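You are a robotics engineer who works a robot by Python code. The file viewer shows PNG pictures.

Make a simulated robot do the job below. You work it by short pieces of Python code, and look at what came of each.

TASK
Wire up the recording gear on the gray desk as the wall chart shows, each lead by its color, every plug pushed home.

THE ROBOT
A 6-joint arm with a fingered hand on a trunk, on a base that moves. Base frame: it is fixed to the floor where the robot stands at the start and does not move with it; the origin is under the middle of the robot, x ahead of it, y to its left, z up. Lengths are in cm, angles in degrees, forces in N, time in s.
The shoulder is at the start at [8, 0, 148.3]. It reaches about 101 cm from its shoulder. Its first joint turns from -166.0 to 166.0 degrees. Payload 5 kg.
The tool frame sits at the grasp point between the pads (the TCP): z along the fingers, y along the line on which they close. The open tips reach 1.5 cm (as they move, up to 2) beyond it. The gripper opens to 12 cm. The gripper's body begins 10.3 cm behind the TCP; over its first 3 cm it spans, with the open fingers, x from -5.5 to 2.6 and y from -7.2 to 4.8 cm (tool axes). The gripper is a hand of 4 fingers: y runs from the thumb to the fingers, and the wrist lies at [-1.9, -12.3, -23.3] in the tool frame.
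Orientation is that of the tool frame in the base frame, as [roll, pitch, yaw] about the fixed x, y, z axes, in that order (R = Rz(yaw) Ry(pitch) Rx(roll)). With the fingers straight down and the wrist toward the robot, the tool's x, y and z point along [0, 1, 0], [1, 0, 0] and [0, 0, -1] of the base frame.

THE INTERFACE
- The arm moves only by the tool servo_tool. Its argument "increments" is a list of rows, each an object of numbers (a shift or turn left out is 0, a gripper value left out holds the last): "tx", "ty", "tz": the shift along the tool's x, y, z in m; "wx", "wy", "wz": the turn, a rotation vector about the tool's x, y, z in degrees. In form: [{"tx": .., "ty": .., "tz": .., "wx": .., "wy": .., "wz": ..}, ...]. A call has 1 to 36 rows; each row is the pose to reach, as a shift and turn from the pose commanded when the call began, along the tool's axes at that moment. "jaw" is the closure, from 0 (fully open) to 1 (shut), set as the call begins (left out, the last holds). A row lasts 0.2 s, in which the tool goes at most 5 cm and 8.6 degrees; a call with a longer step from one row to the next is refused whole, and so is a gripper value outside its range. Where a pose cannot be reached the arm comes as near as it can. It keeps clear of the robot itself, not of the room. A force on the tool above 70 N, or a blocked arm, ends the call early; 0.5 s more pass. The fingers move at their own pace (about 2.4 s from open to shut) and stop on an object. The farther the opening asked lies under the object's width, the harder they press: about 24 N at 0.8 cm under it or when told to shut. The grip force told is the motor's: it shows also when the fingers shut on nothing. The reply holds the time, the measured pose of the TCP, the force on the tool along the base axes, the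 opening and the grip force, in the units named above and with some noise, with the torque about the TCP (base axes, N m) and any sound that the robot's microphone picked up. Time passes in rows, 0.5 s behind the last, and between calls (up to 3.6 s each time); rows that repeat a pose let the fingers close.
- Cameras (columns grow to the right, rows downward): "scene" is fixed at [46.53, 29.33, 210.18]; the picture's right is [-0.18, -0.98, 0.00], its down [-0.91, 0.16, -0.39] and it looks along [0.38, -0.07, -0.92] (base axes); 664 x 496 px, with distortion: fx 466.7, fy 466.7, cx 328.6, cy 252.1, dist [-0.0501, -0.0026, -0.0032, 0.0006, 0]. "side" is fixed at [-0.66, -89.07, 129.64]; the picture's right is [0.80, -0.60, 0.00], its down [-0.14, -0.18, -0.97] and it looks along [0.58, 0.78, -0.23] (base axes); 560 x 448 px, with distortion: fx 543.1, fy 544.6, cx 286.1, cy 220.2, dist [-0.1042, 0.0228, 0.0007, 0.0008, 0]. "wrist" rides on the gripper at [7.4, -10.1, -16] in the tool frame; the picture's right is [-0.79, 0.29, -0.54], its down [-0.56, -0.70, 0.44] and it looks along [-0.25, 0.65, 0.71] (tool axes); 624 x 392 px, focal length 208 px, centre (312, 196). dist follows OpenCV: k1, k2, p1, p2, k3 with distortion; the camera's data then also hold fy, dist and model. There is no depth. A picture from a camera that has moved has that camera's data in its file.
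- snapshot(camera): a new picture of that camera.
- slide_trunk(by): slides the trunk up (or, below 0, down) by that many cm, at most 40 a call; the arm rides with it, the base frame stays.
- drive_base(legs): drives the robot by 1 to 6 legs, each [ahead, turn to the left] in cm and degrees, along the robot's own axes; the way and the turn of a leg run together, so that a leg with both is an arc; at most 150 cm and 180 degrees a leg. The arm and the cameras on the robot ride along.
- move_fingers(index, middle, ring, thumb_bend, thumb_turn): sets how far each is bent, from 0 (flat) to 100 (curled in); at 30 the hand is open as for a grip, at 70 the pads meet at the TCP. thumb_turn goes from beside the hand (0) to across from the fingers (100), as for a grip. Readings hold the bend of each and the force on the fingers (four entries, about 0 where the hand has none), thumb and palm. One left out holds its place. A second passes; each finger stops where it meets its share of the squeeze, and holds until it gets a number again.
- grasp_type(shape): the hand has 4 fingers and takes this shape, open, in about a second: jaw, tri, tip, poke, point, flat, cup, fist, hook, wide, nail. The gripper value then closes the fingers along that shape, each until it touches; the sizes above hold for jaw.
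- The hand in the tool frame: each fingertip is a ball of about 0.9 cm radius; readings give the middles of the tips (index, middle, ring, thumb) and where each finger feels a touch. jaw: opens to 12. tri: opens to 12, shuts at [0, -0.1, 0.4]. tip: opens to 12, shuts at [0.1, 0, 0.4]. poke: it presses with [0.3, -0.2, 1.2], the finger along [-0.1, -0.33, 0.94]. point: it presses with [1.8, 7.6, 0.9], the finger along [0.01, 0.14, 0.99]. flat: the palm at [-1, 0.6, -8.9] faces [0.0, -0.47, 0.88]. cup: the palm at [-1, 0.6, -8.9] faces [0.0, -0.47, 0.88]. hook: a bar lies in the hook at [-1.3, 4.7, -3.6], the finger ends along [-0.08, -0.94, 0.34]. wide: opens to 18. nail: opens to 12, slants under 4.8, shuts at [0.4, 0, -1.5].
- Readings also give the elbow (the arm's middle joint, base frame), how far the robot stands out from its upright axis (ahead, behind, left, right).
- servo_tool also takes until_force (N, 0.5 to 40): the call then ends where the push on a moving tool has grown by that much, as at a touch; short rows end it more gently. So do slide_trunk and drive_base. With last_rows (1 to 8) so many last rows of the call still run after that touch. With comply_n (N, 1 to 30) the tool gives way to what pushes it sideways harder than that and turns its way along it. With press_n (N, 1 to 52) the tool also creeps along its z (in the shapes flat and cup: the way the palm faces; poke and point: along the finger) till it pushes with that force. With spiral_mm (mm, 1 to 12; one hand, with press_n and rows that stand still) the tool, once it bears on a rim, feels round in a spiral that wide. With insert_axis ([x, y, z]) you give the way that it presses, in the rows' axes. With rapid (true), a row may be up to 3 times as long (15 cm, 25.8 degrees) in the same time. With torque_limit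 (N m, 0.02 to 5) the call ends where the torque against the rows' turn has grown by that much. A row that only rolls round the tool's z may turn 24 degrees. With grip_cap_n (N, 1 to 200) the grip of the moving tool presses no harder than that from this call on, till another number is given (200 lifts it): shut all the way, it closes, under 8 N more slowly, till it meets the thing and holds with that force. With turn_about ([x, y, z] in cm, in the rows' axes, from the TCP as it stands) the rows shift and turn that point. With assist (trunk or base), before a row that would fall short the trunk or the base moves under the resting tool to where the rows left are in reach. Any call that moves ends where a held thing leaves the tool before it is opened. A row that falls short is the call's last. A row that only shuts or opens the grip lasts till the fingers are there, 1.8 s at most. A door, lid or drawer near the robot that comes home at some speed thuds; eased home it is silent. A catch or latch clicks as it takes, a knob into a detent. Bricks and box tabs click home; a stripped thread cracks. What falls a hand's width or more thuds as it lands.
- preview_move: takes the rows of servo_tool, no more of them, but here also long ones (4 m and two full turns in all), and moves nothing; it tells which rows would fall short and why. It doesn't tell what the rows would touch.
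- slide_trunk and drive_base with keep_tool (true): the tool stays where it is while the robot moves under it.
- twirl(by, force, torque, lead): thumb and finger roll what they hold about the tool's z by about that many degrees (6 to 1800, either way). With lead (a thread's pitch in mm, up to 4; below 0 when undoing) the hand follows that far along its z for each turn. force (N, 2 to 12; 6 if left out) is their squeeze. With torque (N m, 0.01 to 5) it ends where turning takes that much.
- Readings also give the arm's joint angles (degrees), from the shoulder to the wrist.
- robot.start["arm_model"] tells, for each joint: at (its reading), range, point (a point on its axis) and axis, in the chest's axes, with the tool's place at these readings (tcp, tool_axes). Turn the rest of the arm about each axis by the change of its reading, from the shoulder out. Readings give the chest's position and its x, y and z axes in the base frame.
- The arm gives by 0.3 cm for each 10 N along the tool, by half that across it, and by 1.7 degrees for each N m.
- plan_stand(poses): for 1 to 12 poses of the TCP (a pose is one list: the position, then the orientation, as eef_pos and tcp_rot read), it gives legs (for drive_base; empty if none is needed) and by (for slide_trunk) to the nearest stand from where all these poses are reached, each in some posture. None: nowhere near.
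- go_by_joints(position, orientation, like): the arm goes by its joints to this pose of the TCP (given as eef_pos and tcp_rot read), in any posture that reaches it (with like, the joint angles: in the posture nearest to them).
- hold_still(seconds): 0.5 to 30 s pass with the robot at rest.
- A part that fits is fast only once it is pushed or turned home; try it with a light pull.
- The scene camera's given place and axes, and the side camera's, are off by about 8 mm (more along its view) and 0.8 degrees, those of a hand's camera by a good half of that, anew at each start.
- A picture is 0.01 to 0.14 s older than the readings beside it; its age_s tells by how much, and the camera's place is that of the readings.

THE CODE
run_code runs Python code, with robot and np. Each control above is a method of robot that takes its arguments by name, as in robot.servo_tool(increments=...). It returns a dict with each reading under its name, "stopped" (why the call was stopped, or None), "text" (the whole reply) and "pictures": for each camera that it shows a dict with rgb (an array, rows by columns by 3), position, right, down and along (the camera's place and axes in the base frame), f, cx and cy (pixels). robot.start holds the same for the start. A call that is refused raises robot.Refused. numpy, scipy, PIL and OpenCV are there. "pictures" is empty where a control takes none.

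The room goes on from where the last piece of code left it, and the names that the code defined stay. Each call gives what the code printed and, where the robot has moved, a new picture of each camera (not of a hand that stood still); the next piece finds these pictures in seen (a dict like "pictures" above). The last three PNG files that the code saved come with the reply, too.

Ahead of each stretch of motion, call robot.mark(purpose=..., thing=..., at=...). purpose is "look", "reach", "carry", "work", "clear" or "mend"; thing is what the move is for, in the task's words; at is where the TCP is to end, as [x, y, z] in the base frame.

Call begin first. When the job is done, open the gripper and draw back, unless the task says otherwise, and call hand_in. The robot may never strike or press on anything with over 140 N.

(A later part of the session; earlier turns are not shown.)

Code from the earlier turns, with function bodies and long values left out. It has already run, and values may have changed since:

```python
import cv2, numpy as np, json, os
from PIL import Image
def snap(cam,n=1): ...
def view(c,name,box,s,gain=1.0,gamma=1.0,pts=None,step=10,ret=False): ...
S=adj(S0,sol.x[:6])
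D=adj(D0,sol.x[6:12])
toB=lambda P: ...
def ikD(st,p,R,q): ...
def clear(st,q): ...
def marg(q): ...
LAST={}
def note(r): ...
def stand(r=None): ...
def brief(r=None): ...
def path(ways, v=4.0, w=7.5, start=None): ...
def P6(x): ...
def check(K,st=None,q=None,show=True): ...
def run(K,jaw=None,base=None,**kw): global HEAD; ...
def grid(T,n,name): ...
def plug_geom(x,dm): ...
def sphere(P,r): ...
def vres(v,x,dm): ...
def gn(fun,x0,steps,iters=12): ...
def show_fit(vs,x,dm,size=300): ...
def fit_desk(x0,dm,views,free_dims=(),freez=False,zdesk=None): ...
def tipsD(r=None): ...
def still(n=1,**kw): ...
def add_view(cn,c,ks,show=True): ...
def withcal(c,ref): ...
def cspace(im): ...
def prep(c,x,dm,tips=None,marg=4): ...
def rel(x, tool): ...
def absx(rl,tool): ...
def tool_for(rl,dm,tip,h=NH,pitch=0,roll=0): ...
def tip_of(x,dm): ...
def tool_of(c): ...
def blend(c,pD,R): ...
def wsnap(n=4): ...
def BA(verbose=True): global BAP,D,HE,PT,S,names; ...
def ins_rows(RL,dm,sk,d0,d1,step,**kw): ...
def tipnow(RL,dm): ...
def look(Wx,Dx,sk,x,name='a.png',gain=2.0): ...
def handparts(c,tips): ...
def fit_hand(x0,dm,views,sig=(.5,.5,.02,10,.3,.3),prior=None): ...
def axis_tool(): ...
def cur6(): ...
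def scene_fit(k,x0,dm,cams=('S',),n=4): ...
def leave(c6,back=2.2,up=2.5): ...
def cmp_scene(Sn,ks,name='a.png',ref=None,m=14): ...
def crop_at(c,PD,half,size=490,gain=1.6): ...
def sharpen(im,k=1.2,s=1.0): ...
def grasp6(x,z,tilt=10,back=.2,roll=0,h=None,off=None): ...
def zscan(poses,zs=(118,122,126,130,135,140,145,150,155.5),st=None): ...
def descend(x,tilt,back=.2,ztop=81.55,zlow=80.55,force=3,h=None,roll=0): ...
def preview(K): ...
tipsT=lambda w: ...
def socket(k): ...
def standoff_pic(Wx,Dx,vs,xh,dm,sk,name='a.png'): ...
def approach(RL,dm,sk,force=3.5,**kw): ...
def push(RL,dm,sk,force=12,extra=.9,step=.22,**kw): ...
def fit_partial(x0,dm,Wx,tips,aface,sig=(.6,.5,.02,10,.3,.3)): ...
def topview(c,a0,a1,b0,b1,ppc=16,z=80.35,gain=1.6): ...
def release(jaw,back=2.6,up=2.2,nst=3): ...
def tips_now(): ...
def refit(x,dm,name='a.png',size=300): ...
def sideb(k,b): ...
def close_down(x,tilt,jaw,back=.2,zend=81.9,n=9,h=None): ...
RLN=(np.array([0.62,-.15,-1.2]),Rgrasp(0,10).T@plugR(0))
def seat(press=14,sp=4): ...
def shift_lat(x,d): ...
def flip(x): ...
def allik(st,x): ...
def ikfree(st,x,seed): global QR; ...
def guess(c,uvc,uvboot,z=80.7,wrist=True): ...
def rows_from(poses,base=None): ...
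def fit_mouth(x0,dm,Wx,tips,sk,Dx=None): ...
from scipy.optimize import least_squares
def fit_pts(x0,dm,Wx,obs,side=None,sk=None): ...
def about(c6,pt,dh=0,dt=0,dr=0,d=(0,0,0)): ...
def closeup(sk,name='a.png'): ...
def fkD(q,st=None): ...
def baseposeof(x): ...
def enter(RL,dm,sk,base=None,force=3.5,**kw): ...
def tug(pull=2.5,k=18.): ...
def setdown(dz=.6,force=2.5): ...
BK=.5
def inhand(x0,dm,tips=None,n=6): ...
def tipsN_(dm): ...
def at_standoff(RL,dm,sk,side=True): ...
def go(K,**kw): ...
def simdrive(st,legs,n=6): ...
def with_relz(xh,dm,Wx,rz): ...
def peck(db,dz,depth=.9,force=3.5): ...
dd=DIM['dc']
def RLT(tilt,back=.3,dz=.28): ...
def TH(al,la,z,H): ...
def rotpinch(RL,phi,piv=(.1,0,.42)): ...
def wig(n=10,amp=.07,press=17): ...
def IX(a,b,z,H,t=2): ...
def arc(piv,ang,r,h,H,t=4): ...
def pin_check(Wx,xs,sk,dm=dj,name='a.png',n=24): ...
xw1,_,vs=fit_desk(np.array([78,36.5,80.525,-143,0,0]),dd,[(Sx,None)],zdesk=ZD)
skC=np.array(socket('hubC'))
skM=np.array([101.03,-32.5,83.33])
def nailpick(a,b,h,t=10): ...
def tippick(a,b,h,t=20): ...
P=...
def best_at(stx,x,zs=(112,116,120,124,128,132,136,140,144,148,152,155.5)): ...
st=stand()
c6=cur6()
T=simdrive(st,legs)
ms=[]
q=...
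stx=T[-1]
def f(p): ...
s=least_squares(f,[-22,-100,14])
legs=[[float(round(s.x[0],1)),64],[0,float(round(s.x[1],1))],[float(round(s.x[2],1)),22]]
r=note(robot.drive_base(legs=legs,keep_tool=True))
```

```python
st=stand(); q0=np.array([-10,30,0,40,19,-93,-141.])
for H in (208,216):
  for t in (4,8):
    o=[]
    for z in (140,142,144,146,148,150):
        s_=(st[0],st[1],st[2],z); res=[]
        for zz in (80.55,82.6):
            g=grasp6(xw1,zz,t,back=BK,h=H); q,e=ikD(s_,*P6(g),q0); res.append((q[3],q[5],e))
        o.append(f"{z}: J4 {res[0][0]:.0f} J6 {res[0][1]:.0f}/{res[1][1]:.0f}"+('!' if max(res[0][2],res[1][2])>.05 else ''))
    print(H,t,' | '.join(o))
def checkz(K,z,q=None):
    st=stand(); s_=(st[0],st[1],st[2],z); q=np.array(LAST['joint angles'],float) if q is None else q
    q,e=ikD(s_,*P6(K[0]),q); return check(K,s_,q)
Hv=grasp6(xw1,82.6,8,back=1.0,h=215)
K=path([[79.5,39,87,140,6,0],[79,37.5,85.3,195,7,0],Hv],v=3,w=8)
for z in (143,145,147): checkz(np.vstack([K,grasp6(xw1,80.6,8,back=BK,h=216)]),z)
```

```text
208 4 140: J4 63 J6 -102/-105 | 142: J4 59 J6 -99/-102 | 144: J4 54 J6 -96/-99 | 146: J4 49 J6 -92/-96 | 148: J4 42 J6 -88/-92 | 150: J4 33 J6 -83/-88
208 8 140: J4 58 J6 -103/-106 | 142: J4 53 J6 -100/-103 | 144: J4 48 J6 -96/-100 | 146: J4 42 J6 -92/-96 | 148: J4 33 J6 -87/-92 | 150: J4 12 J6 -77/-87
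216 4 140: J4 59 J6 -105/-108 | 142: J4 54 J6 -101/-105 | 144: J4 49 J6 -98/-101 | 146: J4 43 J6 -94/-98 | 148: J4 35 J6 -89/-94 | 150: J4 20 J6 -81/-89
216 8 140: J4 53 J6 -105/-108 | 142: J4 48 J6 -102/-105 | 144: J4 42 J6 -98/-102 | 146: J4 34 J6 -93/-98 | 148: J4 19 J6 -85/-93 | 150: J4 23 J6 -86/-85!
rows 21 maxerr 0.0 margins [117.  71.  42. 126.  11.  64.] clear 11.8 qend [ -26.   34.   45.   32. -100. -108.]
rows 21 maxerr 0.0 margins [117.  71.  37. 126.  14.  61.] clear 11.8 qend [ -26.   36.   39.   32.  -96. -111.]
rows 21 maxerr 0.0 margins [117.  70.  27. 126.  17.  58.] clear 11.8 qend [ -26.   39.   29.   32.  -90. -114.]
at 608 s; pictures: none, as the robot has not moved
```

```python
r=note(robot.slide_trunk(by=145-stand()[3],keep_tool=True))
K=path([[79.5,39,87,140,6,0],[79,37.5,85.3,195,7,0],Hv],v=3,w=8); r=go(K,jaw=.78)
xw1,Wx=refit(xw1,dd,'a.png'); view(Wx,'b.png',(220,170,400,320),5,1.5,.85,step=20)
```

```text
rows 20 maxerr 0.0 margins [117.  71.  42. 126.  14.  64.] clear 13.1 qend [ -26.   35.   44.   32.  -99. -108.]
t=614.3 p=[78.58 37.11 80.87] htr=[-1.447e+02  7.900e+00 -1.000e-01] F=[-1.  -0.8 -0.9] T=[ 0.01 -0.   -0.04] w=2.66 g=0.0 ff=[0.0, 0.1, 0.0, 0.1, 0.0, 0.1] tips=[0.38, 2.31, -1.48],[0.26, -2.26, -1.6] q=[ -26.   35.   43.   32.  -99. -108.] stop=None
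   > joints allow a turn about the tool's z of: [230.0, -10.0]
   > stops so far: 1
refit [ 78.19  36.6   80.52 214.77   0.     0.  ] moved [ 0.32  0.08 -2.8 ]
at 614 s; pictures: scene, wrist, side, a.png, b.png
```

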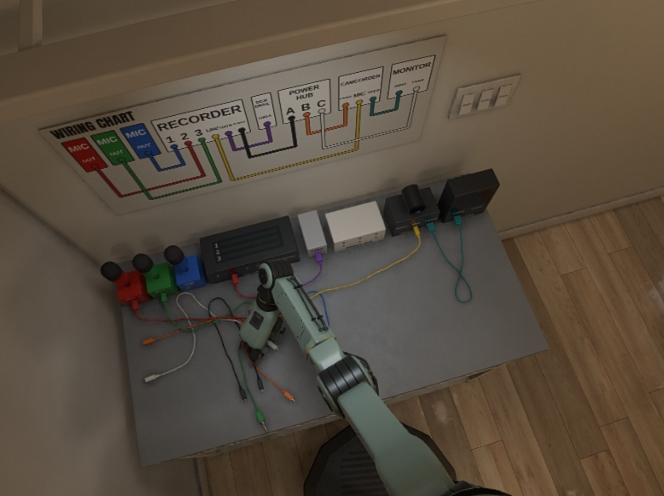

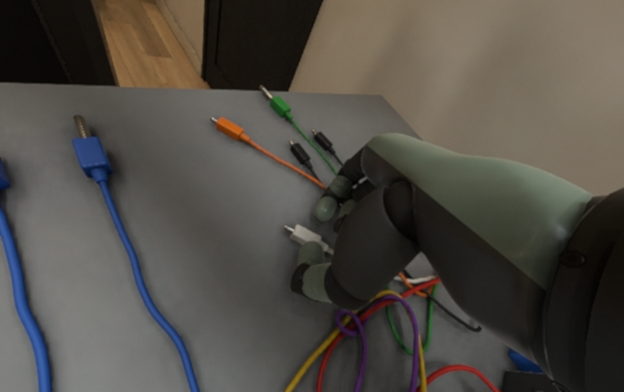

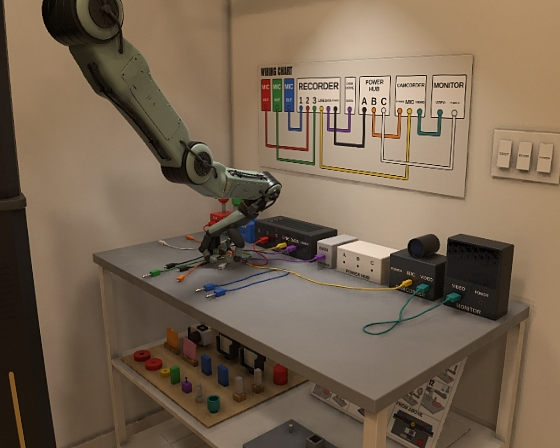

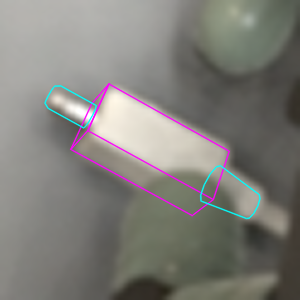

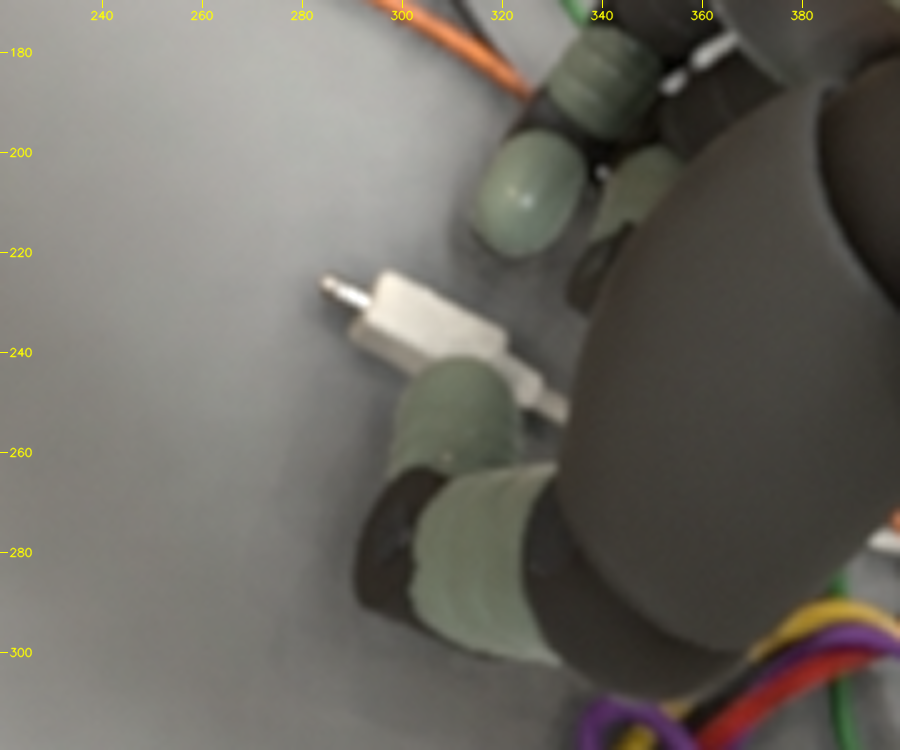

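```python
r=descend(xw1,8,back=BK)
r=still(2,jaw=1.0,press_n=3)
xh,Wx,vs=inhand(xw1,dd); RL=rel(xh,tool_of(Wx)); print(xh.round(2),RL[0].round(2),RLN[0].round(2))
grid(show_fit(vs,xh,dd,400),1,'a.png')
```

```text
t=616.8 p=[79.   36.96 79.25] htr=[-145.2    8.    -0. ] F=[ 0.6 -0.7  1.5] T=[-0.02  0.   -0.01] w=2.67 g=0.1 ff=[0.0, 0.0, 0.0, 0.1, 0.9, 0.1] tips=[0.38, 2.31, -1.48],[0.3, -2.31, -1.66] q=[ -25.   37.   37.   32.  -95. -110.] stop=stopped in row 10: the force on the tool changed by as much as was asked; the commanded pose now lies on the row's line, as far along as the tool got
   > touch: [-, -, -, [-0.16, -1.46, -0.67]]
   > joints allow a turn about the tool's z of: [220.0, -10.0]
   > stops so far: 1
   > stopped in row 10: the force on the tool changed by as much as was asked; the commanded pose now lies on the row's line, as far along as the tool got
t=618.3 p=[78.8 37.1 79.3] htr=[-145.2    8.1    0. ] F=[2.2 0.2 2.6] T=[ 0.02  0.06 -0.01] w=0.85 g=24.1 ff=[17.0, 0.0, 0.1, 0.0, 16.3, 0.0] tips=[0.67, 1.21, -1.57],[0.27, -1.49, -1.86] q=[ -25.   37.   37.   32.  -94. -110.] stop=None
   > mean force: [0.44, 0.55, 2.86]
   > touch: [[0.38, 0.52, -1.11], -, -, [0.51, -0.76, -1.29]]
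   > joints allow a turn about the tool's z of: [220.0, -10.0]
   > stops so far: 1
[ 78.29  36.55  80.52 218.26   0.     0.  ] [ 0.82 -0.19 -1.  ] [ 0.62 -0.15 -1.2 ]
at 619 s; pictures: scene, wrist, side, a.png
```

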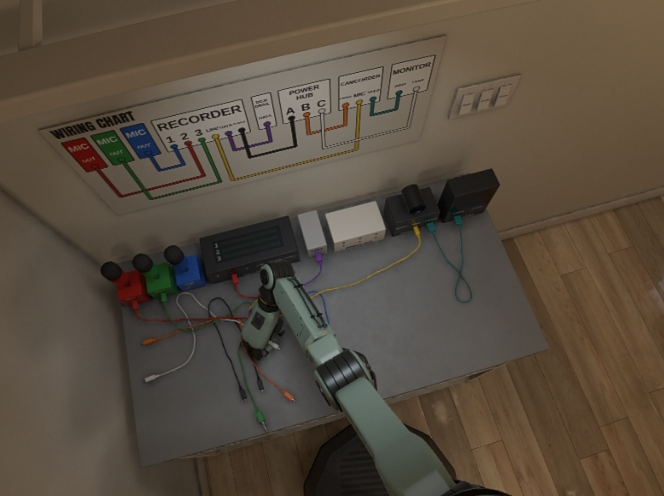

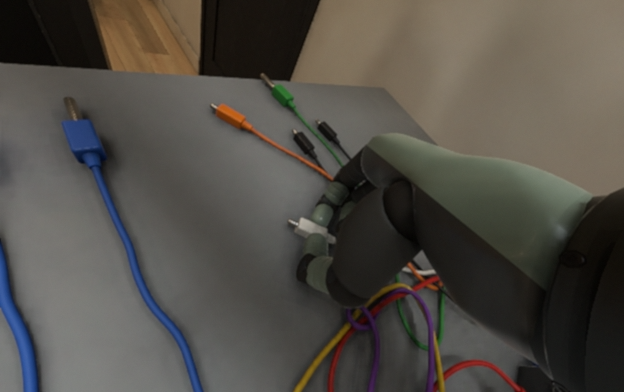

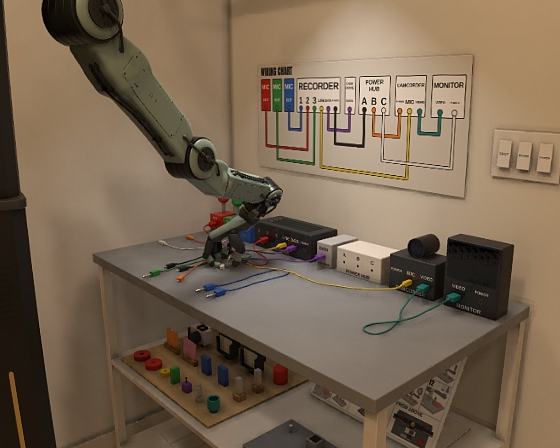

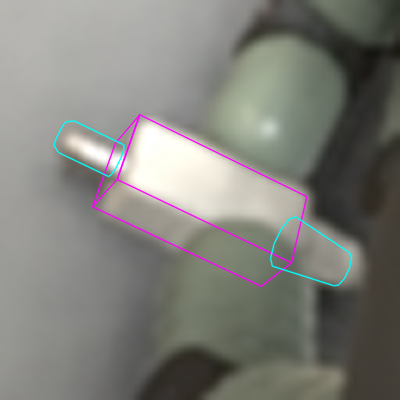

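```python
c6=cur6()
Wp=[c6+[0,0,1.6,0,0,0],[74.5,31,81.8,208,7,0],[72.5,26.5,84,178,6,0],[75,28,90,135,6,0],[77.5,29.5,93,70,8,0],[77,26,91,20,8,0],[76,16,86.5,5,8,0],[76,5,85,0,8,0]]
K=path(Wp,v=2.4,w=7.5); e,mg,cl,qs=check(K); print(np.c_[K.round(0),qs[:,[1,3,5,6]].round(0)][::2])
```

```text
rows 40 maxerr 0.0 margins [122.  62.  28. 124.   7.  64.] clear 12.7 qend [-15.   0. 102. -38. -96.  91.]
[[  79.   37.   80.  215.    8.    0.   36.   42.  -97. -108.]
 [  76.   34.   82.  212.    8.    0.   27.   59. -104. -104.]
 [  74.   30.   82.  204.    7.    0.   19.   73. -107.  -99.]
 [  73.   27.   83.  190.    6.    0.   12.   85. -105.  -88.]
 [  73.   27.   84.  175.    6.    0.    7.   93. -100.  -76.]
 [  73.   27.   87.  160.    6.    0.    4.  101.  -95.  -62.]
 [  74.   28.   89.  145.    6.    0.    1.  108.  -89.  -47.]
 [  75.   28.   90.  131.    6.    0.   -1.  113.  -84.  -31.]
 [  76.   29.   91.  116.    6.    0.   -3.  117.  -79.  -14.]
 [  77.   29.   92.  101.    7.    0.   -4.  119.  -78.    5.]
 [  77.   29.   93.   87.    8.    0.   -4.  119.  -79.   24.]
 [  77.   29.   93.   72.    8.    0.   -2.  119.  -83.   42.]
 [  77.   29.   93.   57.    8.    0.   -0.  116.  -90.   58.]
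 [  77.   28.   92.   42.    8.    0.    2.  112.  -97.   72.]
 [  77.   27.   92.   28.    8.    0.    5.  108. -104.   84.]
 [  77.   24.   90.   15.    8.    0.    6.  104. -108.   94.]
 [  76.   20.   88.    9.    8.    0.    4.  103. -107.   97.]
 [  76.   15.   86.    5.    8.    0.    2.  102. -104.   98.]
 [  76.   11.   86.    2.    8.    0.    1.  102. -101.   96.]
 [  76.    6.   85.    0.    8.    0.    0.  102.  -97.   92.]]
at 619 s; pictures: none, as the robot has not moved
```

```python
SO=tool_for(RL,dd,skM-[3,0,0],roll=6)
robot.mark(purpose='carry',thing='white plug to the monitor POWER, drawing its lead out from under the others',at=toB(SO[:3]).round(1).tolist())
K=path(Wp[:6],v=2.4,w=7.5); r=go(K)
Wx=wsnap(4); Sx=withcal(snap('scene',6),S)
Image.fromarray(topview(Sx,55,103,15,78,ppc=18)).save('b.png')
```

```text
rows 31 maxerr 0.0 margins [122.  62.  28. 124.   8.  64.] clear 12.7 qend [ -42.    6.  105.  -40. -107.   90.]
t=625.3 p=[76.93 26.   90.83] htr=[19.9  7.8 -0.3] F=[ 0.9 -0.1 -0.4] T=[-0.01 -0.02  0.  ] w=0.61 g=23.8 ff=[19.7, 0.0, 0.0, 0.0, 19.7, 0.0] tips=[0.67, 1.21, -1.57],[0.44, -1.52, -1.65] q=[ -42.    6.  105.  -40. -107.   91.] stop=None
   > touch: [[0.36, 0.43, -0.98], -, -, [0.36, -0.77, -1.1]]
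   > joints allow a turn about the tool's z of: [10.0, -180.0]
   > stops so far: 1
at 631 s; pictures: scene, wrist, side, b.png
```

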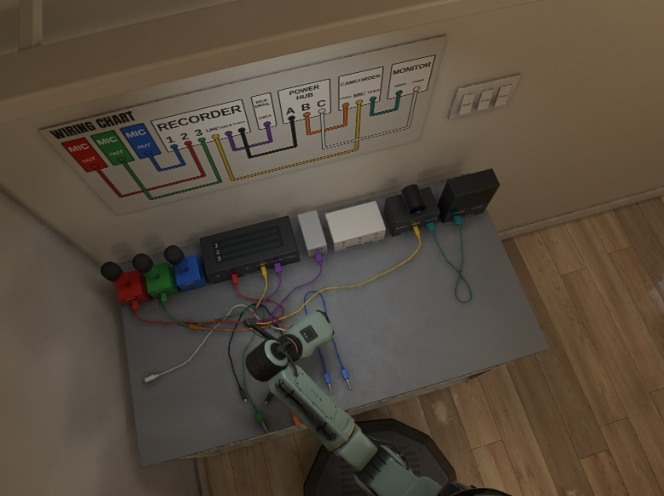

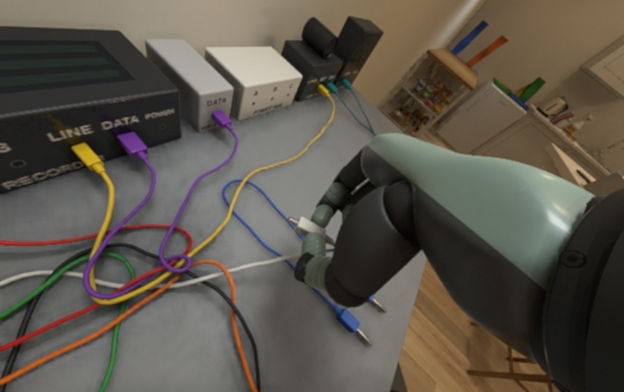

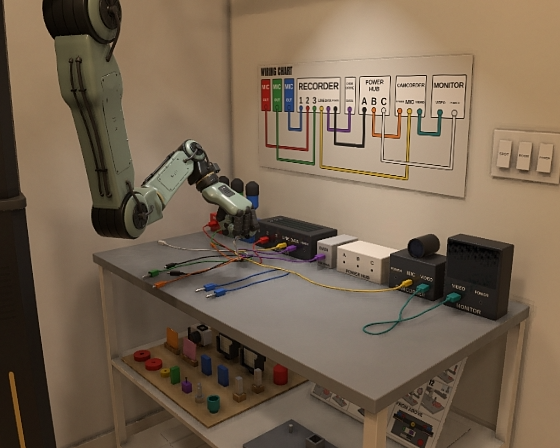

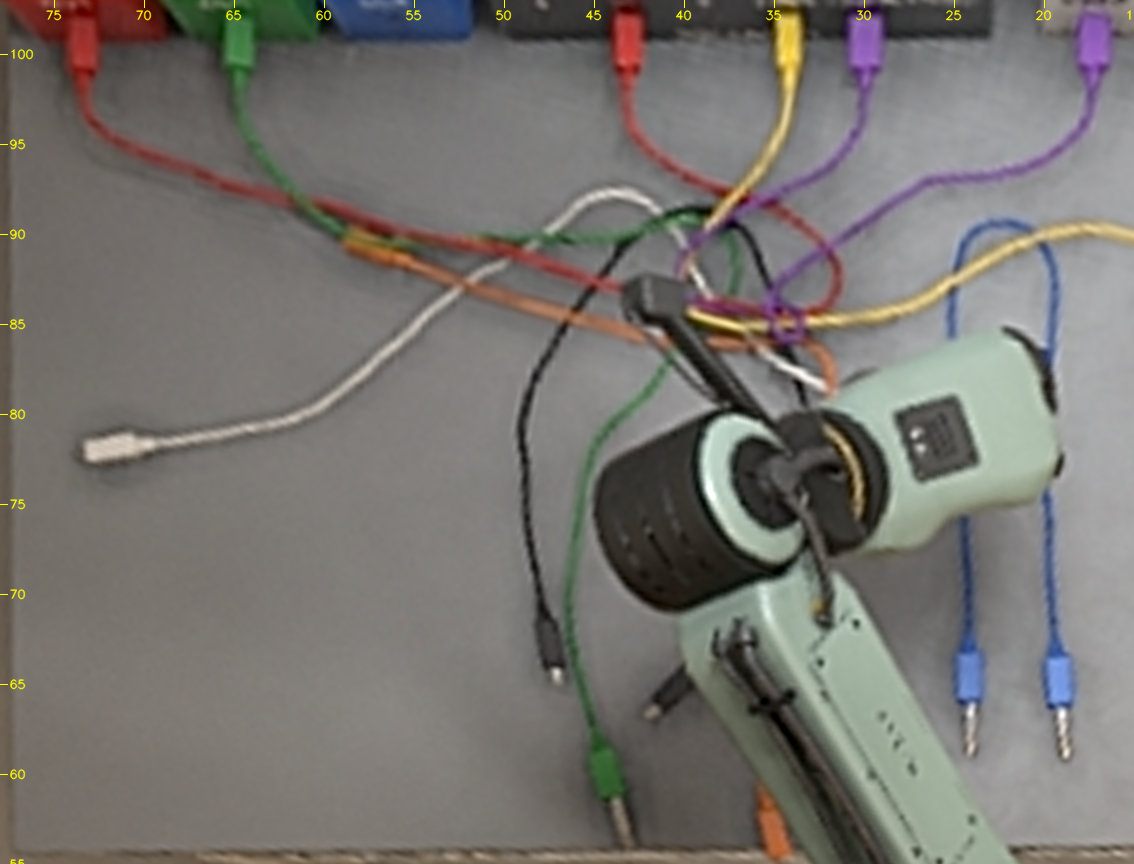

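```python
Wx=wsnap(10); Sx=withcal(snap('scene',10),S); Dx=withcal(snap('side',10),D)
Ws=dict(Wx); Ws['rgb']=sharpen(Wx['rgb'].astype(np.float32),.7)
view(Ws,'a.png',(0,180,360,392),4,1.5,.85,step=20)
Ds=dict(Dx); Ds['rgb']=sharpen(Dx['rgb'].astype(np.float32),.7)
view(Ds,'b.png',(125,205,325,305),7,1.6,.85,step=20)
Ss=dict(Sx); Ss['rgb']=sharpen(Sx['rgb'].astype(np.float32),.7)
view(Ss,'c.png',(140,285,340,440),7,1.8,.85,step=20)
```

```text
at 631 s; pictures: a.png, b.png, c.png
```

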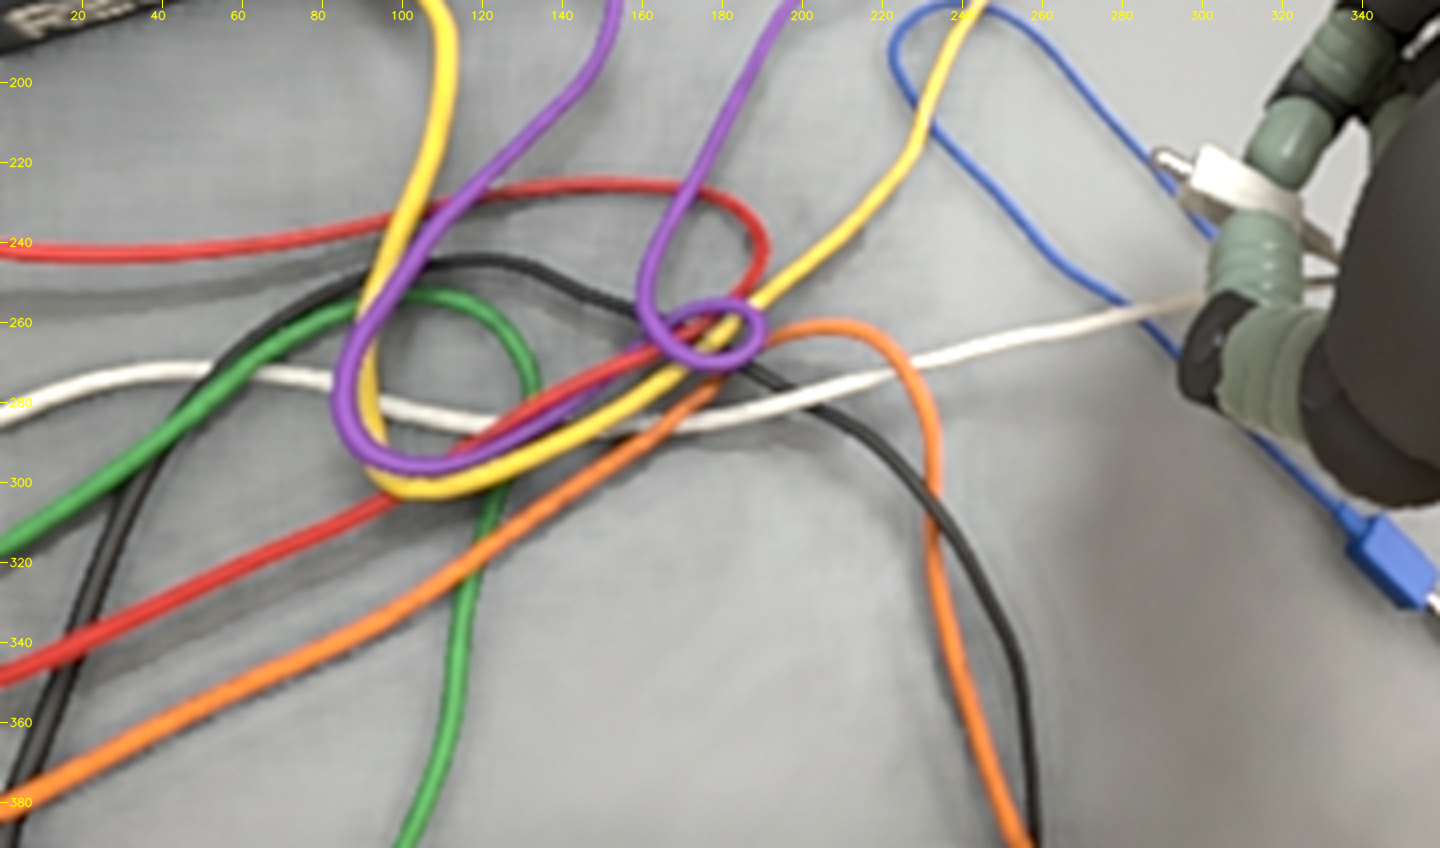

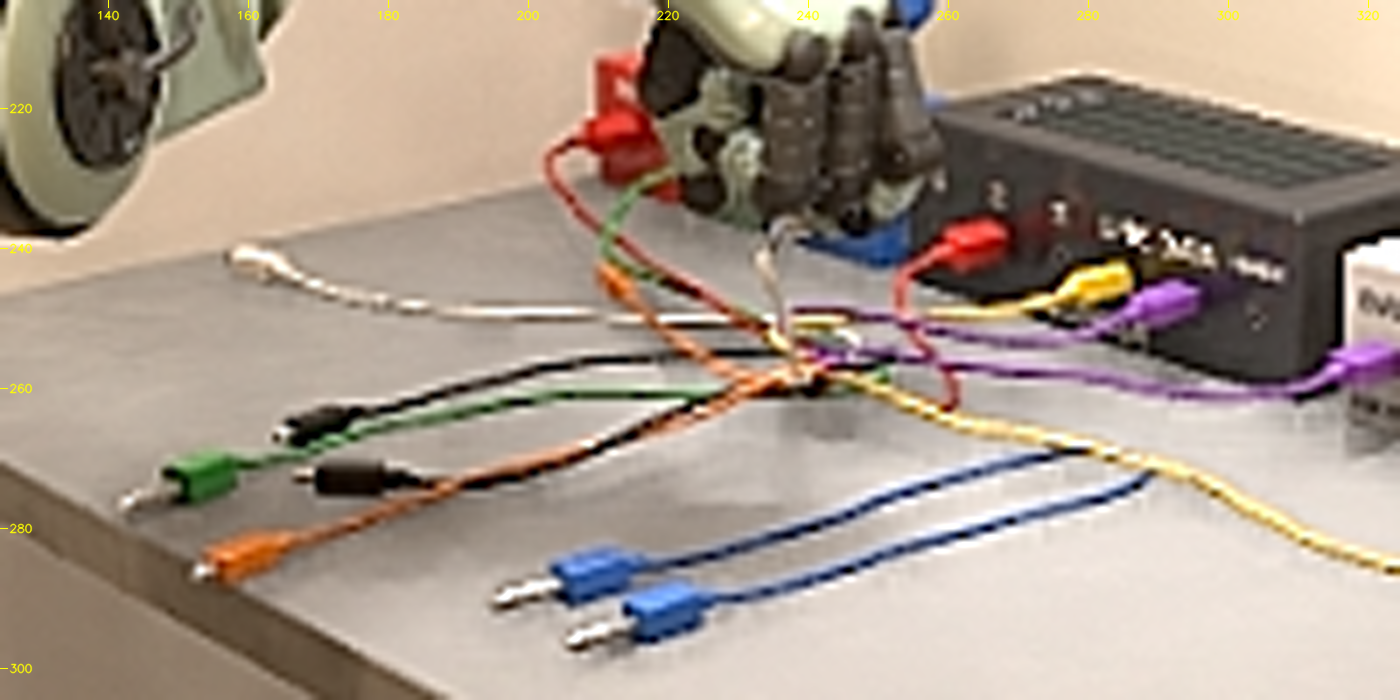

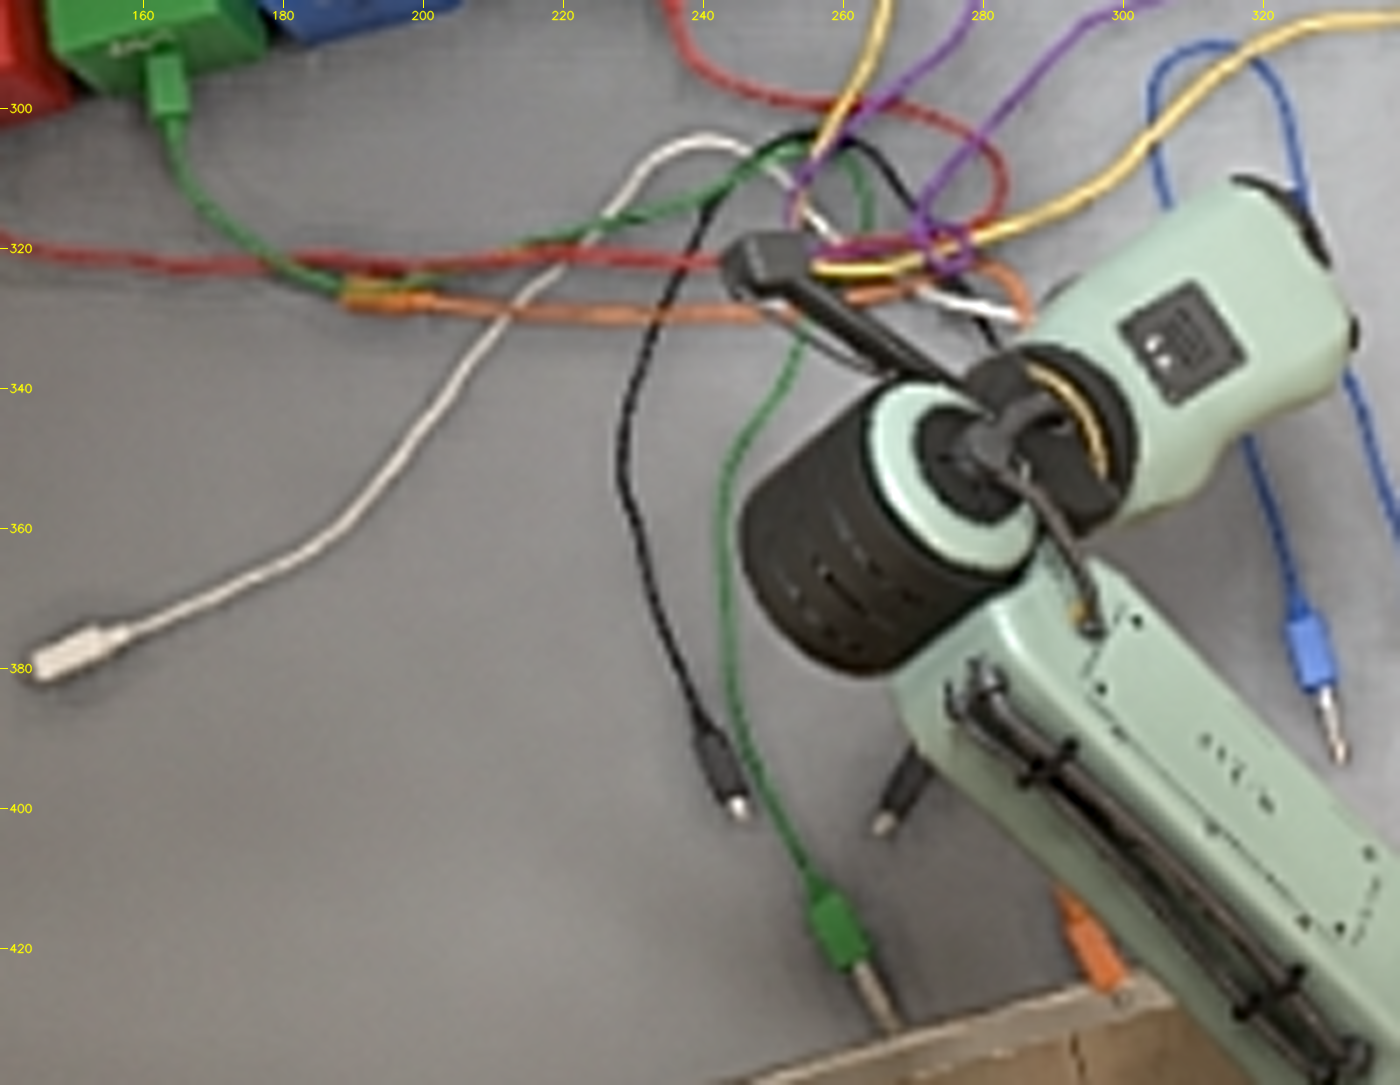

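```python
SO=tool_for(RL,dd,skC-[3,0,0],roll=0)
robot.mark(purpose='carry',thing='white plug to hub C',at=toB(SO[:3]).round(1).tolist())
K=path([[81,24.7,91,17,8,0],[83.5,22,91,14,8,0],[83.5,14,90.5,10,8,0]],v=1.3,w=4); r=go(K,until_force=4)
Wx=wsnap(6); Sx=withcal(snap('scene',6),S)
Image.fromarray(topview(Sx,53,103,0,78,ppc=16)).save('b.png')
```

```text
rows 14 maxerr 0.0 margins [123.  73.  43. 124.   8.  81.] clear 21.3 qend [ -24.   11.   98.  -38. -101.   86.]
t=637.7 p=[83.54 13.95 90.54] htr=[9.9 8.2 0.5] F=[-0.2  0.3 -1.3] T=[ 0.04 -0.04 -0.03] w=0.56 g=24.2 ff=[20.0, 0.0, 0.1, 0.1, 20.6, 0.0] tips=[0.46, 1.12, -1.48],[0.3, -1.53, -1.76] q=[ -24.   11.   98.  -38. -101.   86.] stop=None
   > touch: [[0.11, 0.44, -0.95], -, -, [0.05, -0.7, -1.12]]
   > joints allow a turn about the tool's z of: [20.0, -190.0]
   > stops so far: 1
at 638 s; pictures: scene, wrist, side, b.png
```

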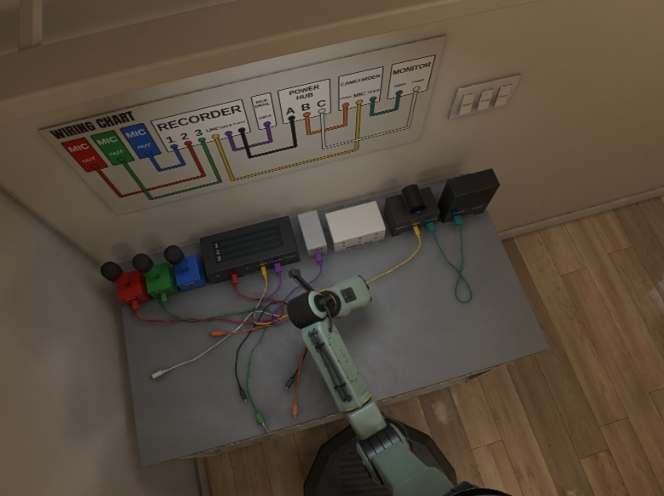

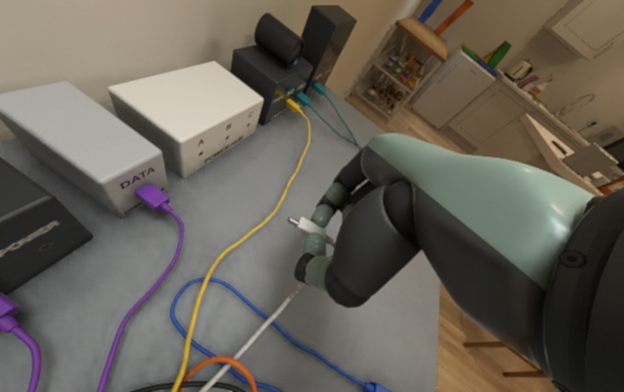

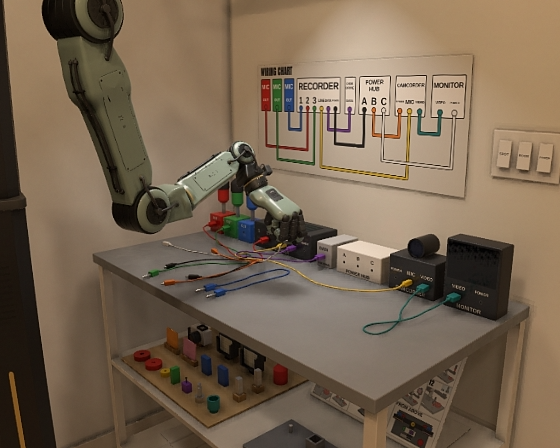

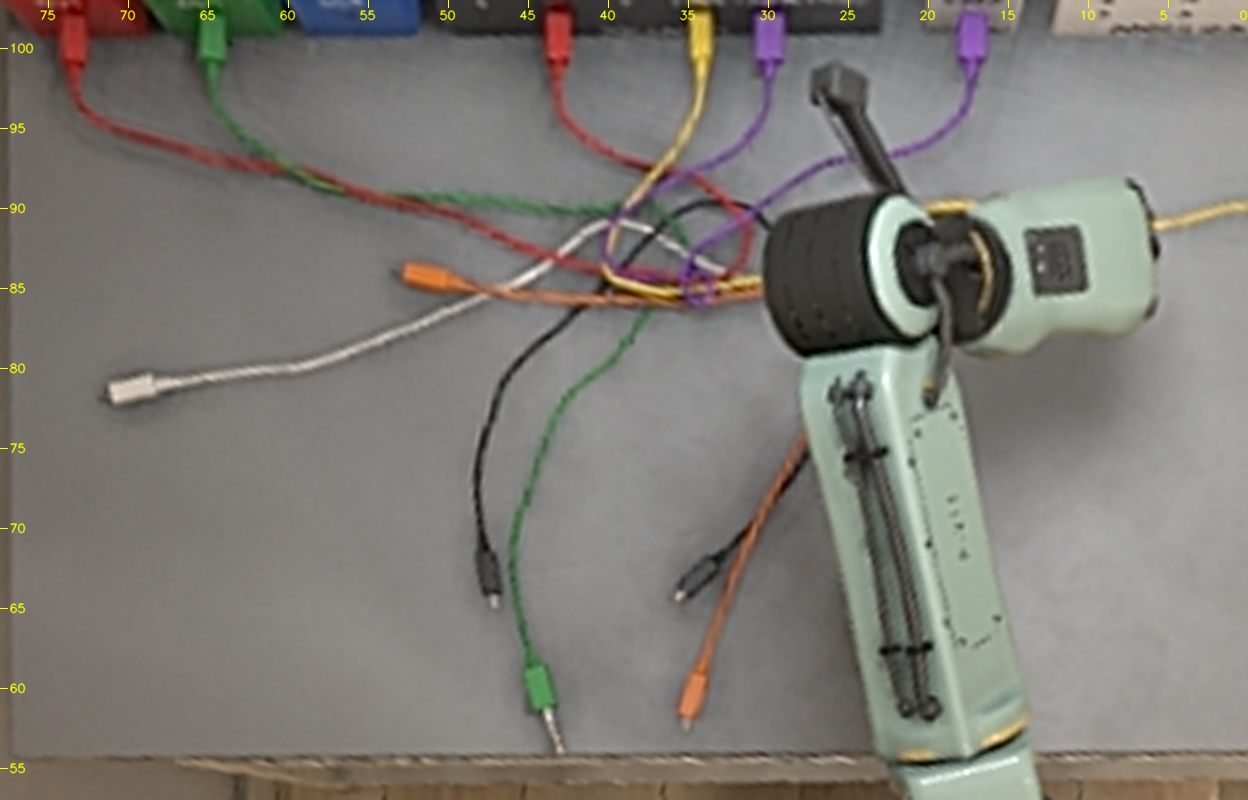

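```python
IN=tool_for(RL,dd,skC+[1.2,0,0]); zscan([('SO',SO),('IN',IN)],zs=(134,137,140,143,145))
K=path([[81.5,7,89.5,7,8,0],[81.5,-1,88,3,8,0]],v=1.4,w=4); r=go(K,until_force=4)
Wx=wsnap(6); Sx=withcal(snap('scene',6),S)
Image.fromarray(topview(Sx,53,103,-5,73,ppc=16)).save('b.png')
x0=absx(RL,tool_of(Wx)); xh,vs,c=fit_hand(x0,dd,[(Wx,tipsN_(dd))],sig=(.5,.5,.1,10,10,10)); print(x0.round(2),xh.round(2))
grid(show_fit(vs,xh,dd,400)+[view(Wx,'',(275,200,345,270),400/70,1.2,.9,ret=True,step=10)],2,'a.png')
```

```text
SO 134:20/9 137:24/9 140:28/9 143:32/9 145:35/9
IN 134:24/8 137:28/8 140:33/8 143:30/8 145:22/8
rows 13 maxerr 0.0 margins [141.  73.  45. 126.  14.  86.] clear 20.6 qend [ -6.   8.  98. -36. -92.  80.]
t=644.5 p=[81.44 -1.06 87.87] htr=[ 3.1  7.9 -0.3] F=[-0.3 -0.1  0.1] T=[-0.03 -0.02 -0.04] w=0.58 g=24.7 ff=[19.9, 0.0, 0.0, 0.1, 20.3, 0.0] tips=[0.54, 1.11, -1.5],[0.3, -1.53, -1.76] q=[ -6.   8.  98. -36. -92.  80.] stop=None
   > touch: [[0.12, 0.4, -1.04], -, -, [-0.03, -0.81, -1.11]]
   > joints allow a turn about the tool's z of: [40.0, -190.0]
   > stops so far: 1
[ 8.212e+01 -8.800e-01  8.900e+01  6.550e+00 -1.000e-02  6.000e-02] [82.31 -0.72 89.    7.55 15.56 -0.63]
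at 645 s; pictures: scene, wrist, side, b.png, a.png
```

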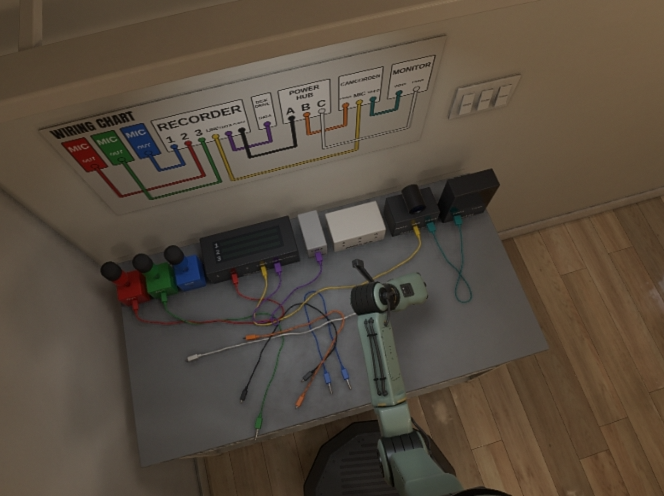

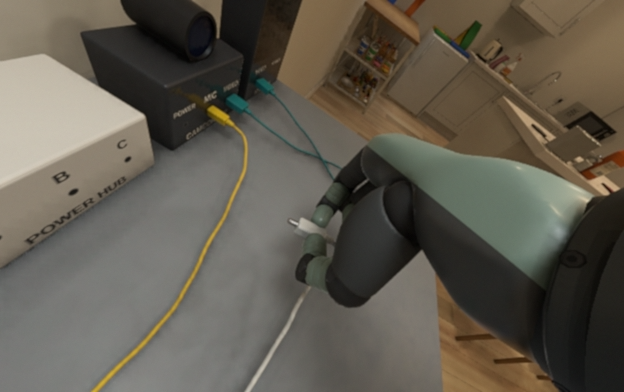

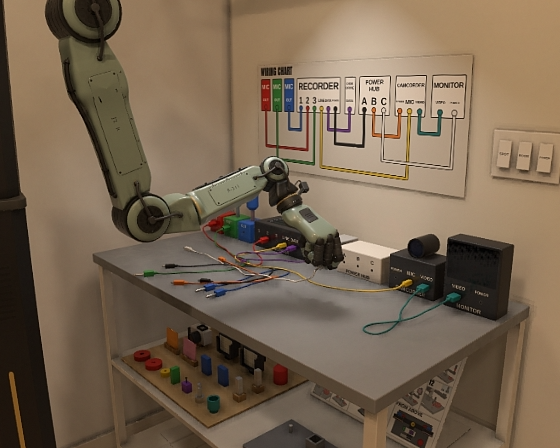

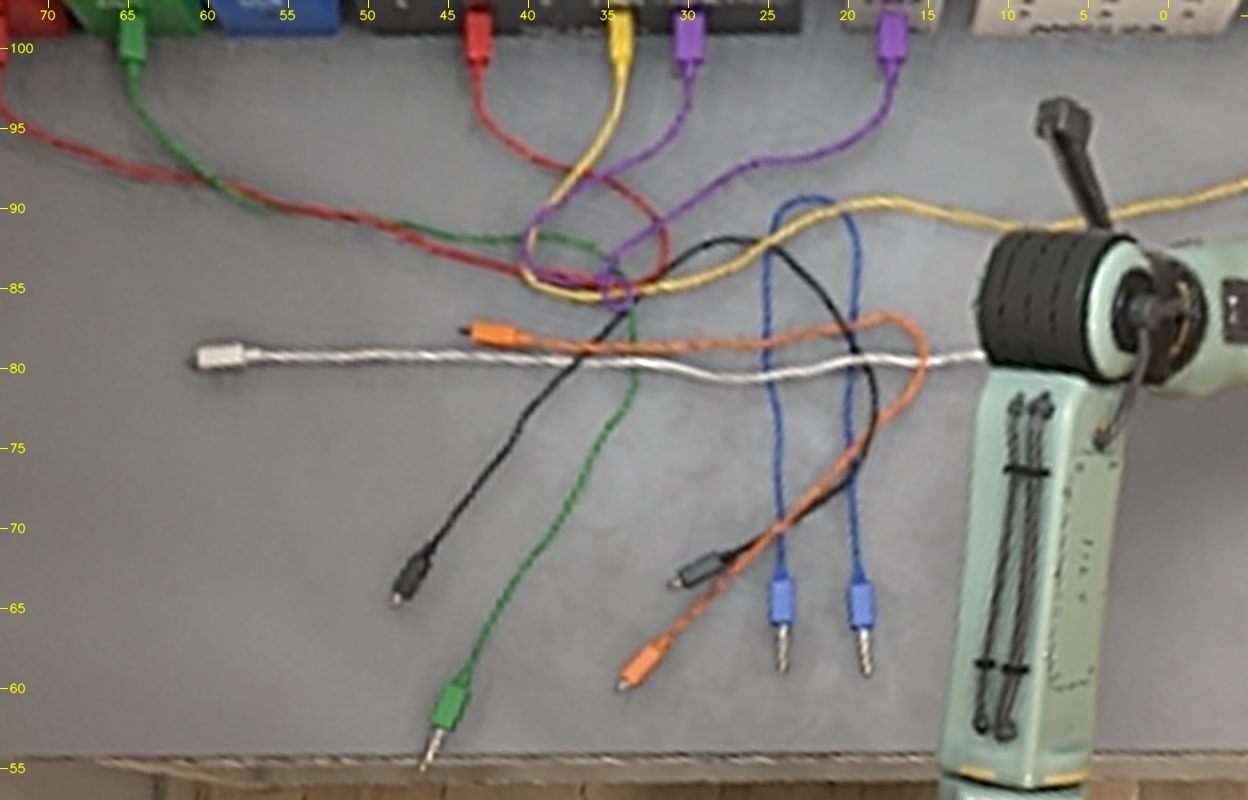

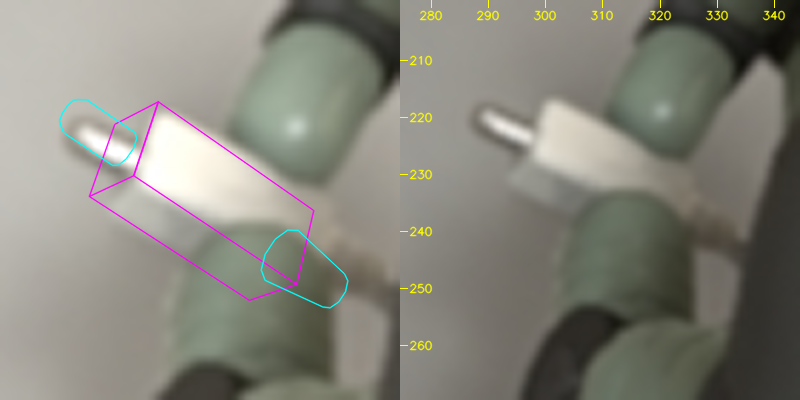

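```python
robot.mark(purpose='mend',thing='white plug: press it level in the pinch',at=toB([85,-1.5,79.3]).round(1).tolist())
K=path([[84.3,-1.5,82.5,0,9,0],[84.8,-1.5,80.3,-1,10,0]],v=1.4,w=4); r=go(K)
c6=cur6(); r=run(np.array([c6-[0,0,d,0,0,0] for d in np.arange(.17,1.5,.17)]),until_force=4)
r=still(4,press_n=7)
Wx=wsnap(6)
x0=absx(RL,tool_of(Wx)); xh,vs,c=fit_hand(x0,dd,[(Wx,tipsN_(dd))],sig=(.5,.5,.1,10,10,10)); print(x0.round(2),xh.round(2))
grid(show_fit(vs,xh,dd,400)+[view(Wx,'',(275,200,345,270),400/70,1.2,.9,ret=True,step=10)],2,'a.png')
```

```text
rows 8 maxerr 0.0 margins [158.  74.  50. 127.  24.  79.] clear 12.9 qend [ -6.  12.  79. -37. -81.  93.]
t=646.6 p=[84.94 -1.47 80.57] htr=[-1.2 10.1 -0.1] F=[0.8 0.8 0.8] T=[-0.03  0.02  0.05] w=0.58 g=23.7 ff=[20.6, 0.0, 0.0, 0.0, 20.2, 0.0] tips=[0.54, 1.11, -1.5],[0.3, -1.53, -1.76] q=[ -6.  12.  79. -37. -81.  93.] stop=None
   > touch: [[0.06, 0.31, -1.0], -, -, [0.06, -0.81, -1.1]]
   > joints allow a turn about the tool's z of: [90.0, -240.0]
   > stops so far: 1
t=648.9 p=[84.85 -1.43 79.36] htr=[-1.2 10.1 -0.1] F=[0.3 0.2 0.7] T=[-0.01  0.01  0.  ] w=0.55 g=23.6 ff=[20.5, 0.0, 0.0, 0.0, 20.3, 0.0] tips=[0.44, 1.07, -1.58],[0.3, -1.53, -1.76] q=[ -6.  12.  77. -37. -80.  94.] stop=stopped in row 8: the force on the tool changed by as much as was asked; the commanded pose now lies on the row's line, as far along as the tool got
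   > touch: [[0.07, 0.39, -0.96], -, -, [0.12, -0.77, -1.1]]
   > joints allow a turn about the tool's z of: [90.0, -240.0]
   > stops so far: 1
   > stopped in row 8: the force on the tool changed by as much as was asked; the commanded pose now lies on the row's line, as far along as the tool got
t=649.9 p=[85.   -1.47 79.44] htr=[-1.2 10.2 -0.2] F=[-0.3 -0.3  5.8] T=[ 0.01  0.04 -0.01] w=0.59 g=24.0 ff=[21.2, 0.0, 0.0, 0.0, 22.2, 0.0] tips=[0.44, 1.07, -1.58],[0.3, -1.53, -1.76] q=[ -6.  12.  77. -37. -79.  94.] stop=None
   > mean force: [-0.93, 0.1, 4.49]
   > touch: [[0.06, 0.36, -1.04], -, -, [0.13, -0.78, -1.16]]
   > joints allow a turn about the tool's z of: [90.0, -240.0]
   > stops so far: 1
[85.55 -1.32 80.49  2.3   2.18  0.09] [ 8.557e+01 -1.250e+00  8.043e+01  3.000e-02 -2.070e+00  4.800e-01]
at 650 s; pictures: scene, wrist, side, a.png
```

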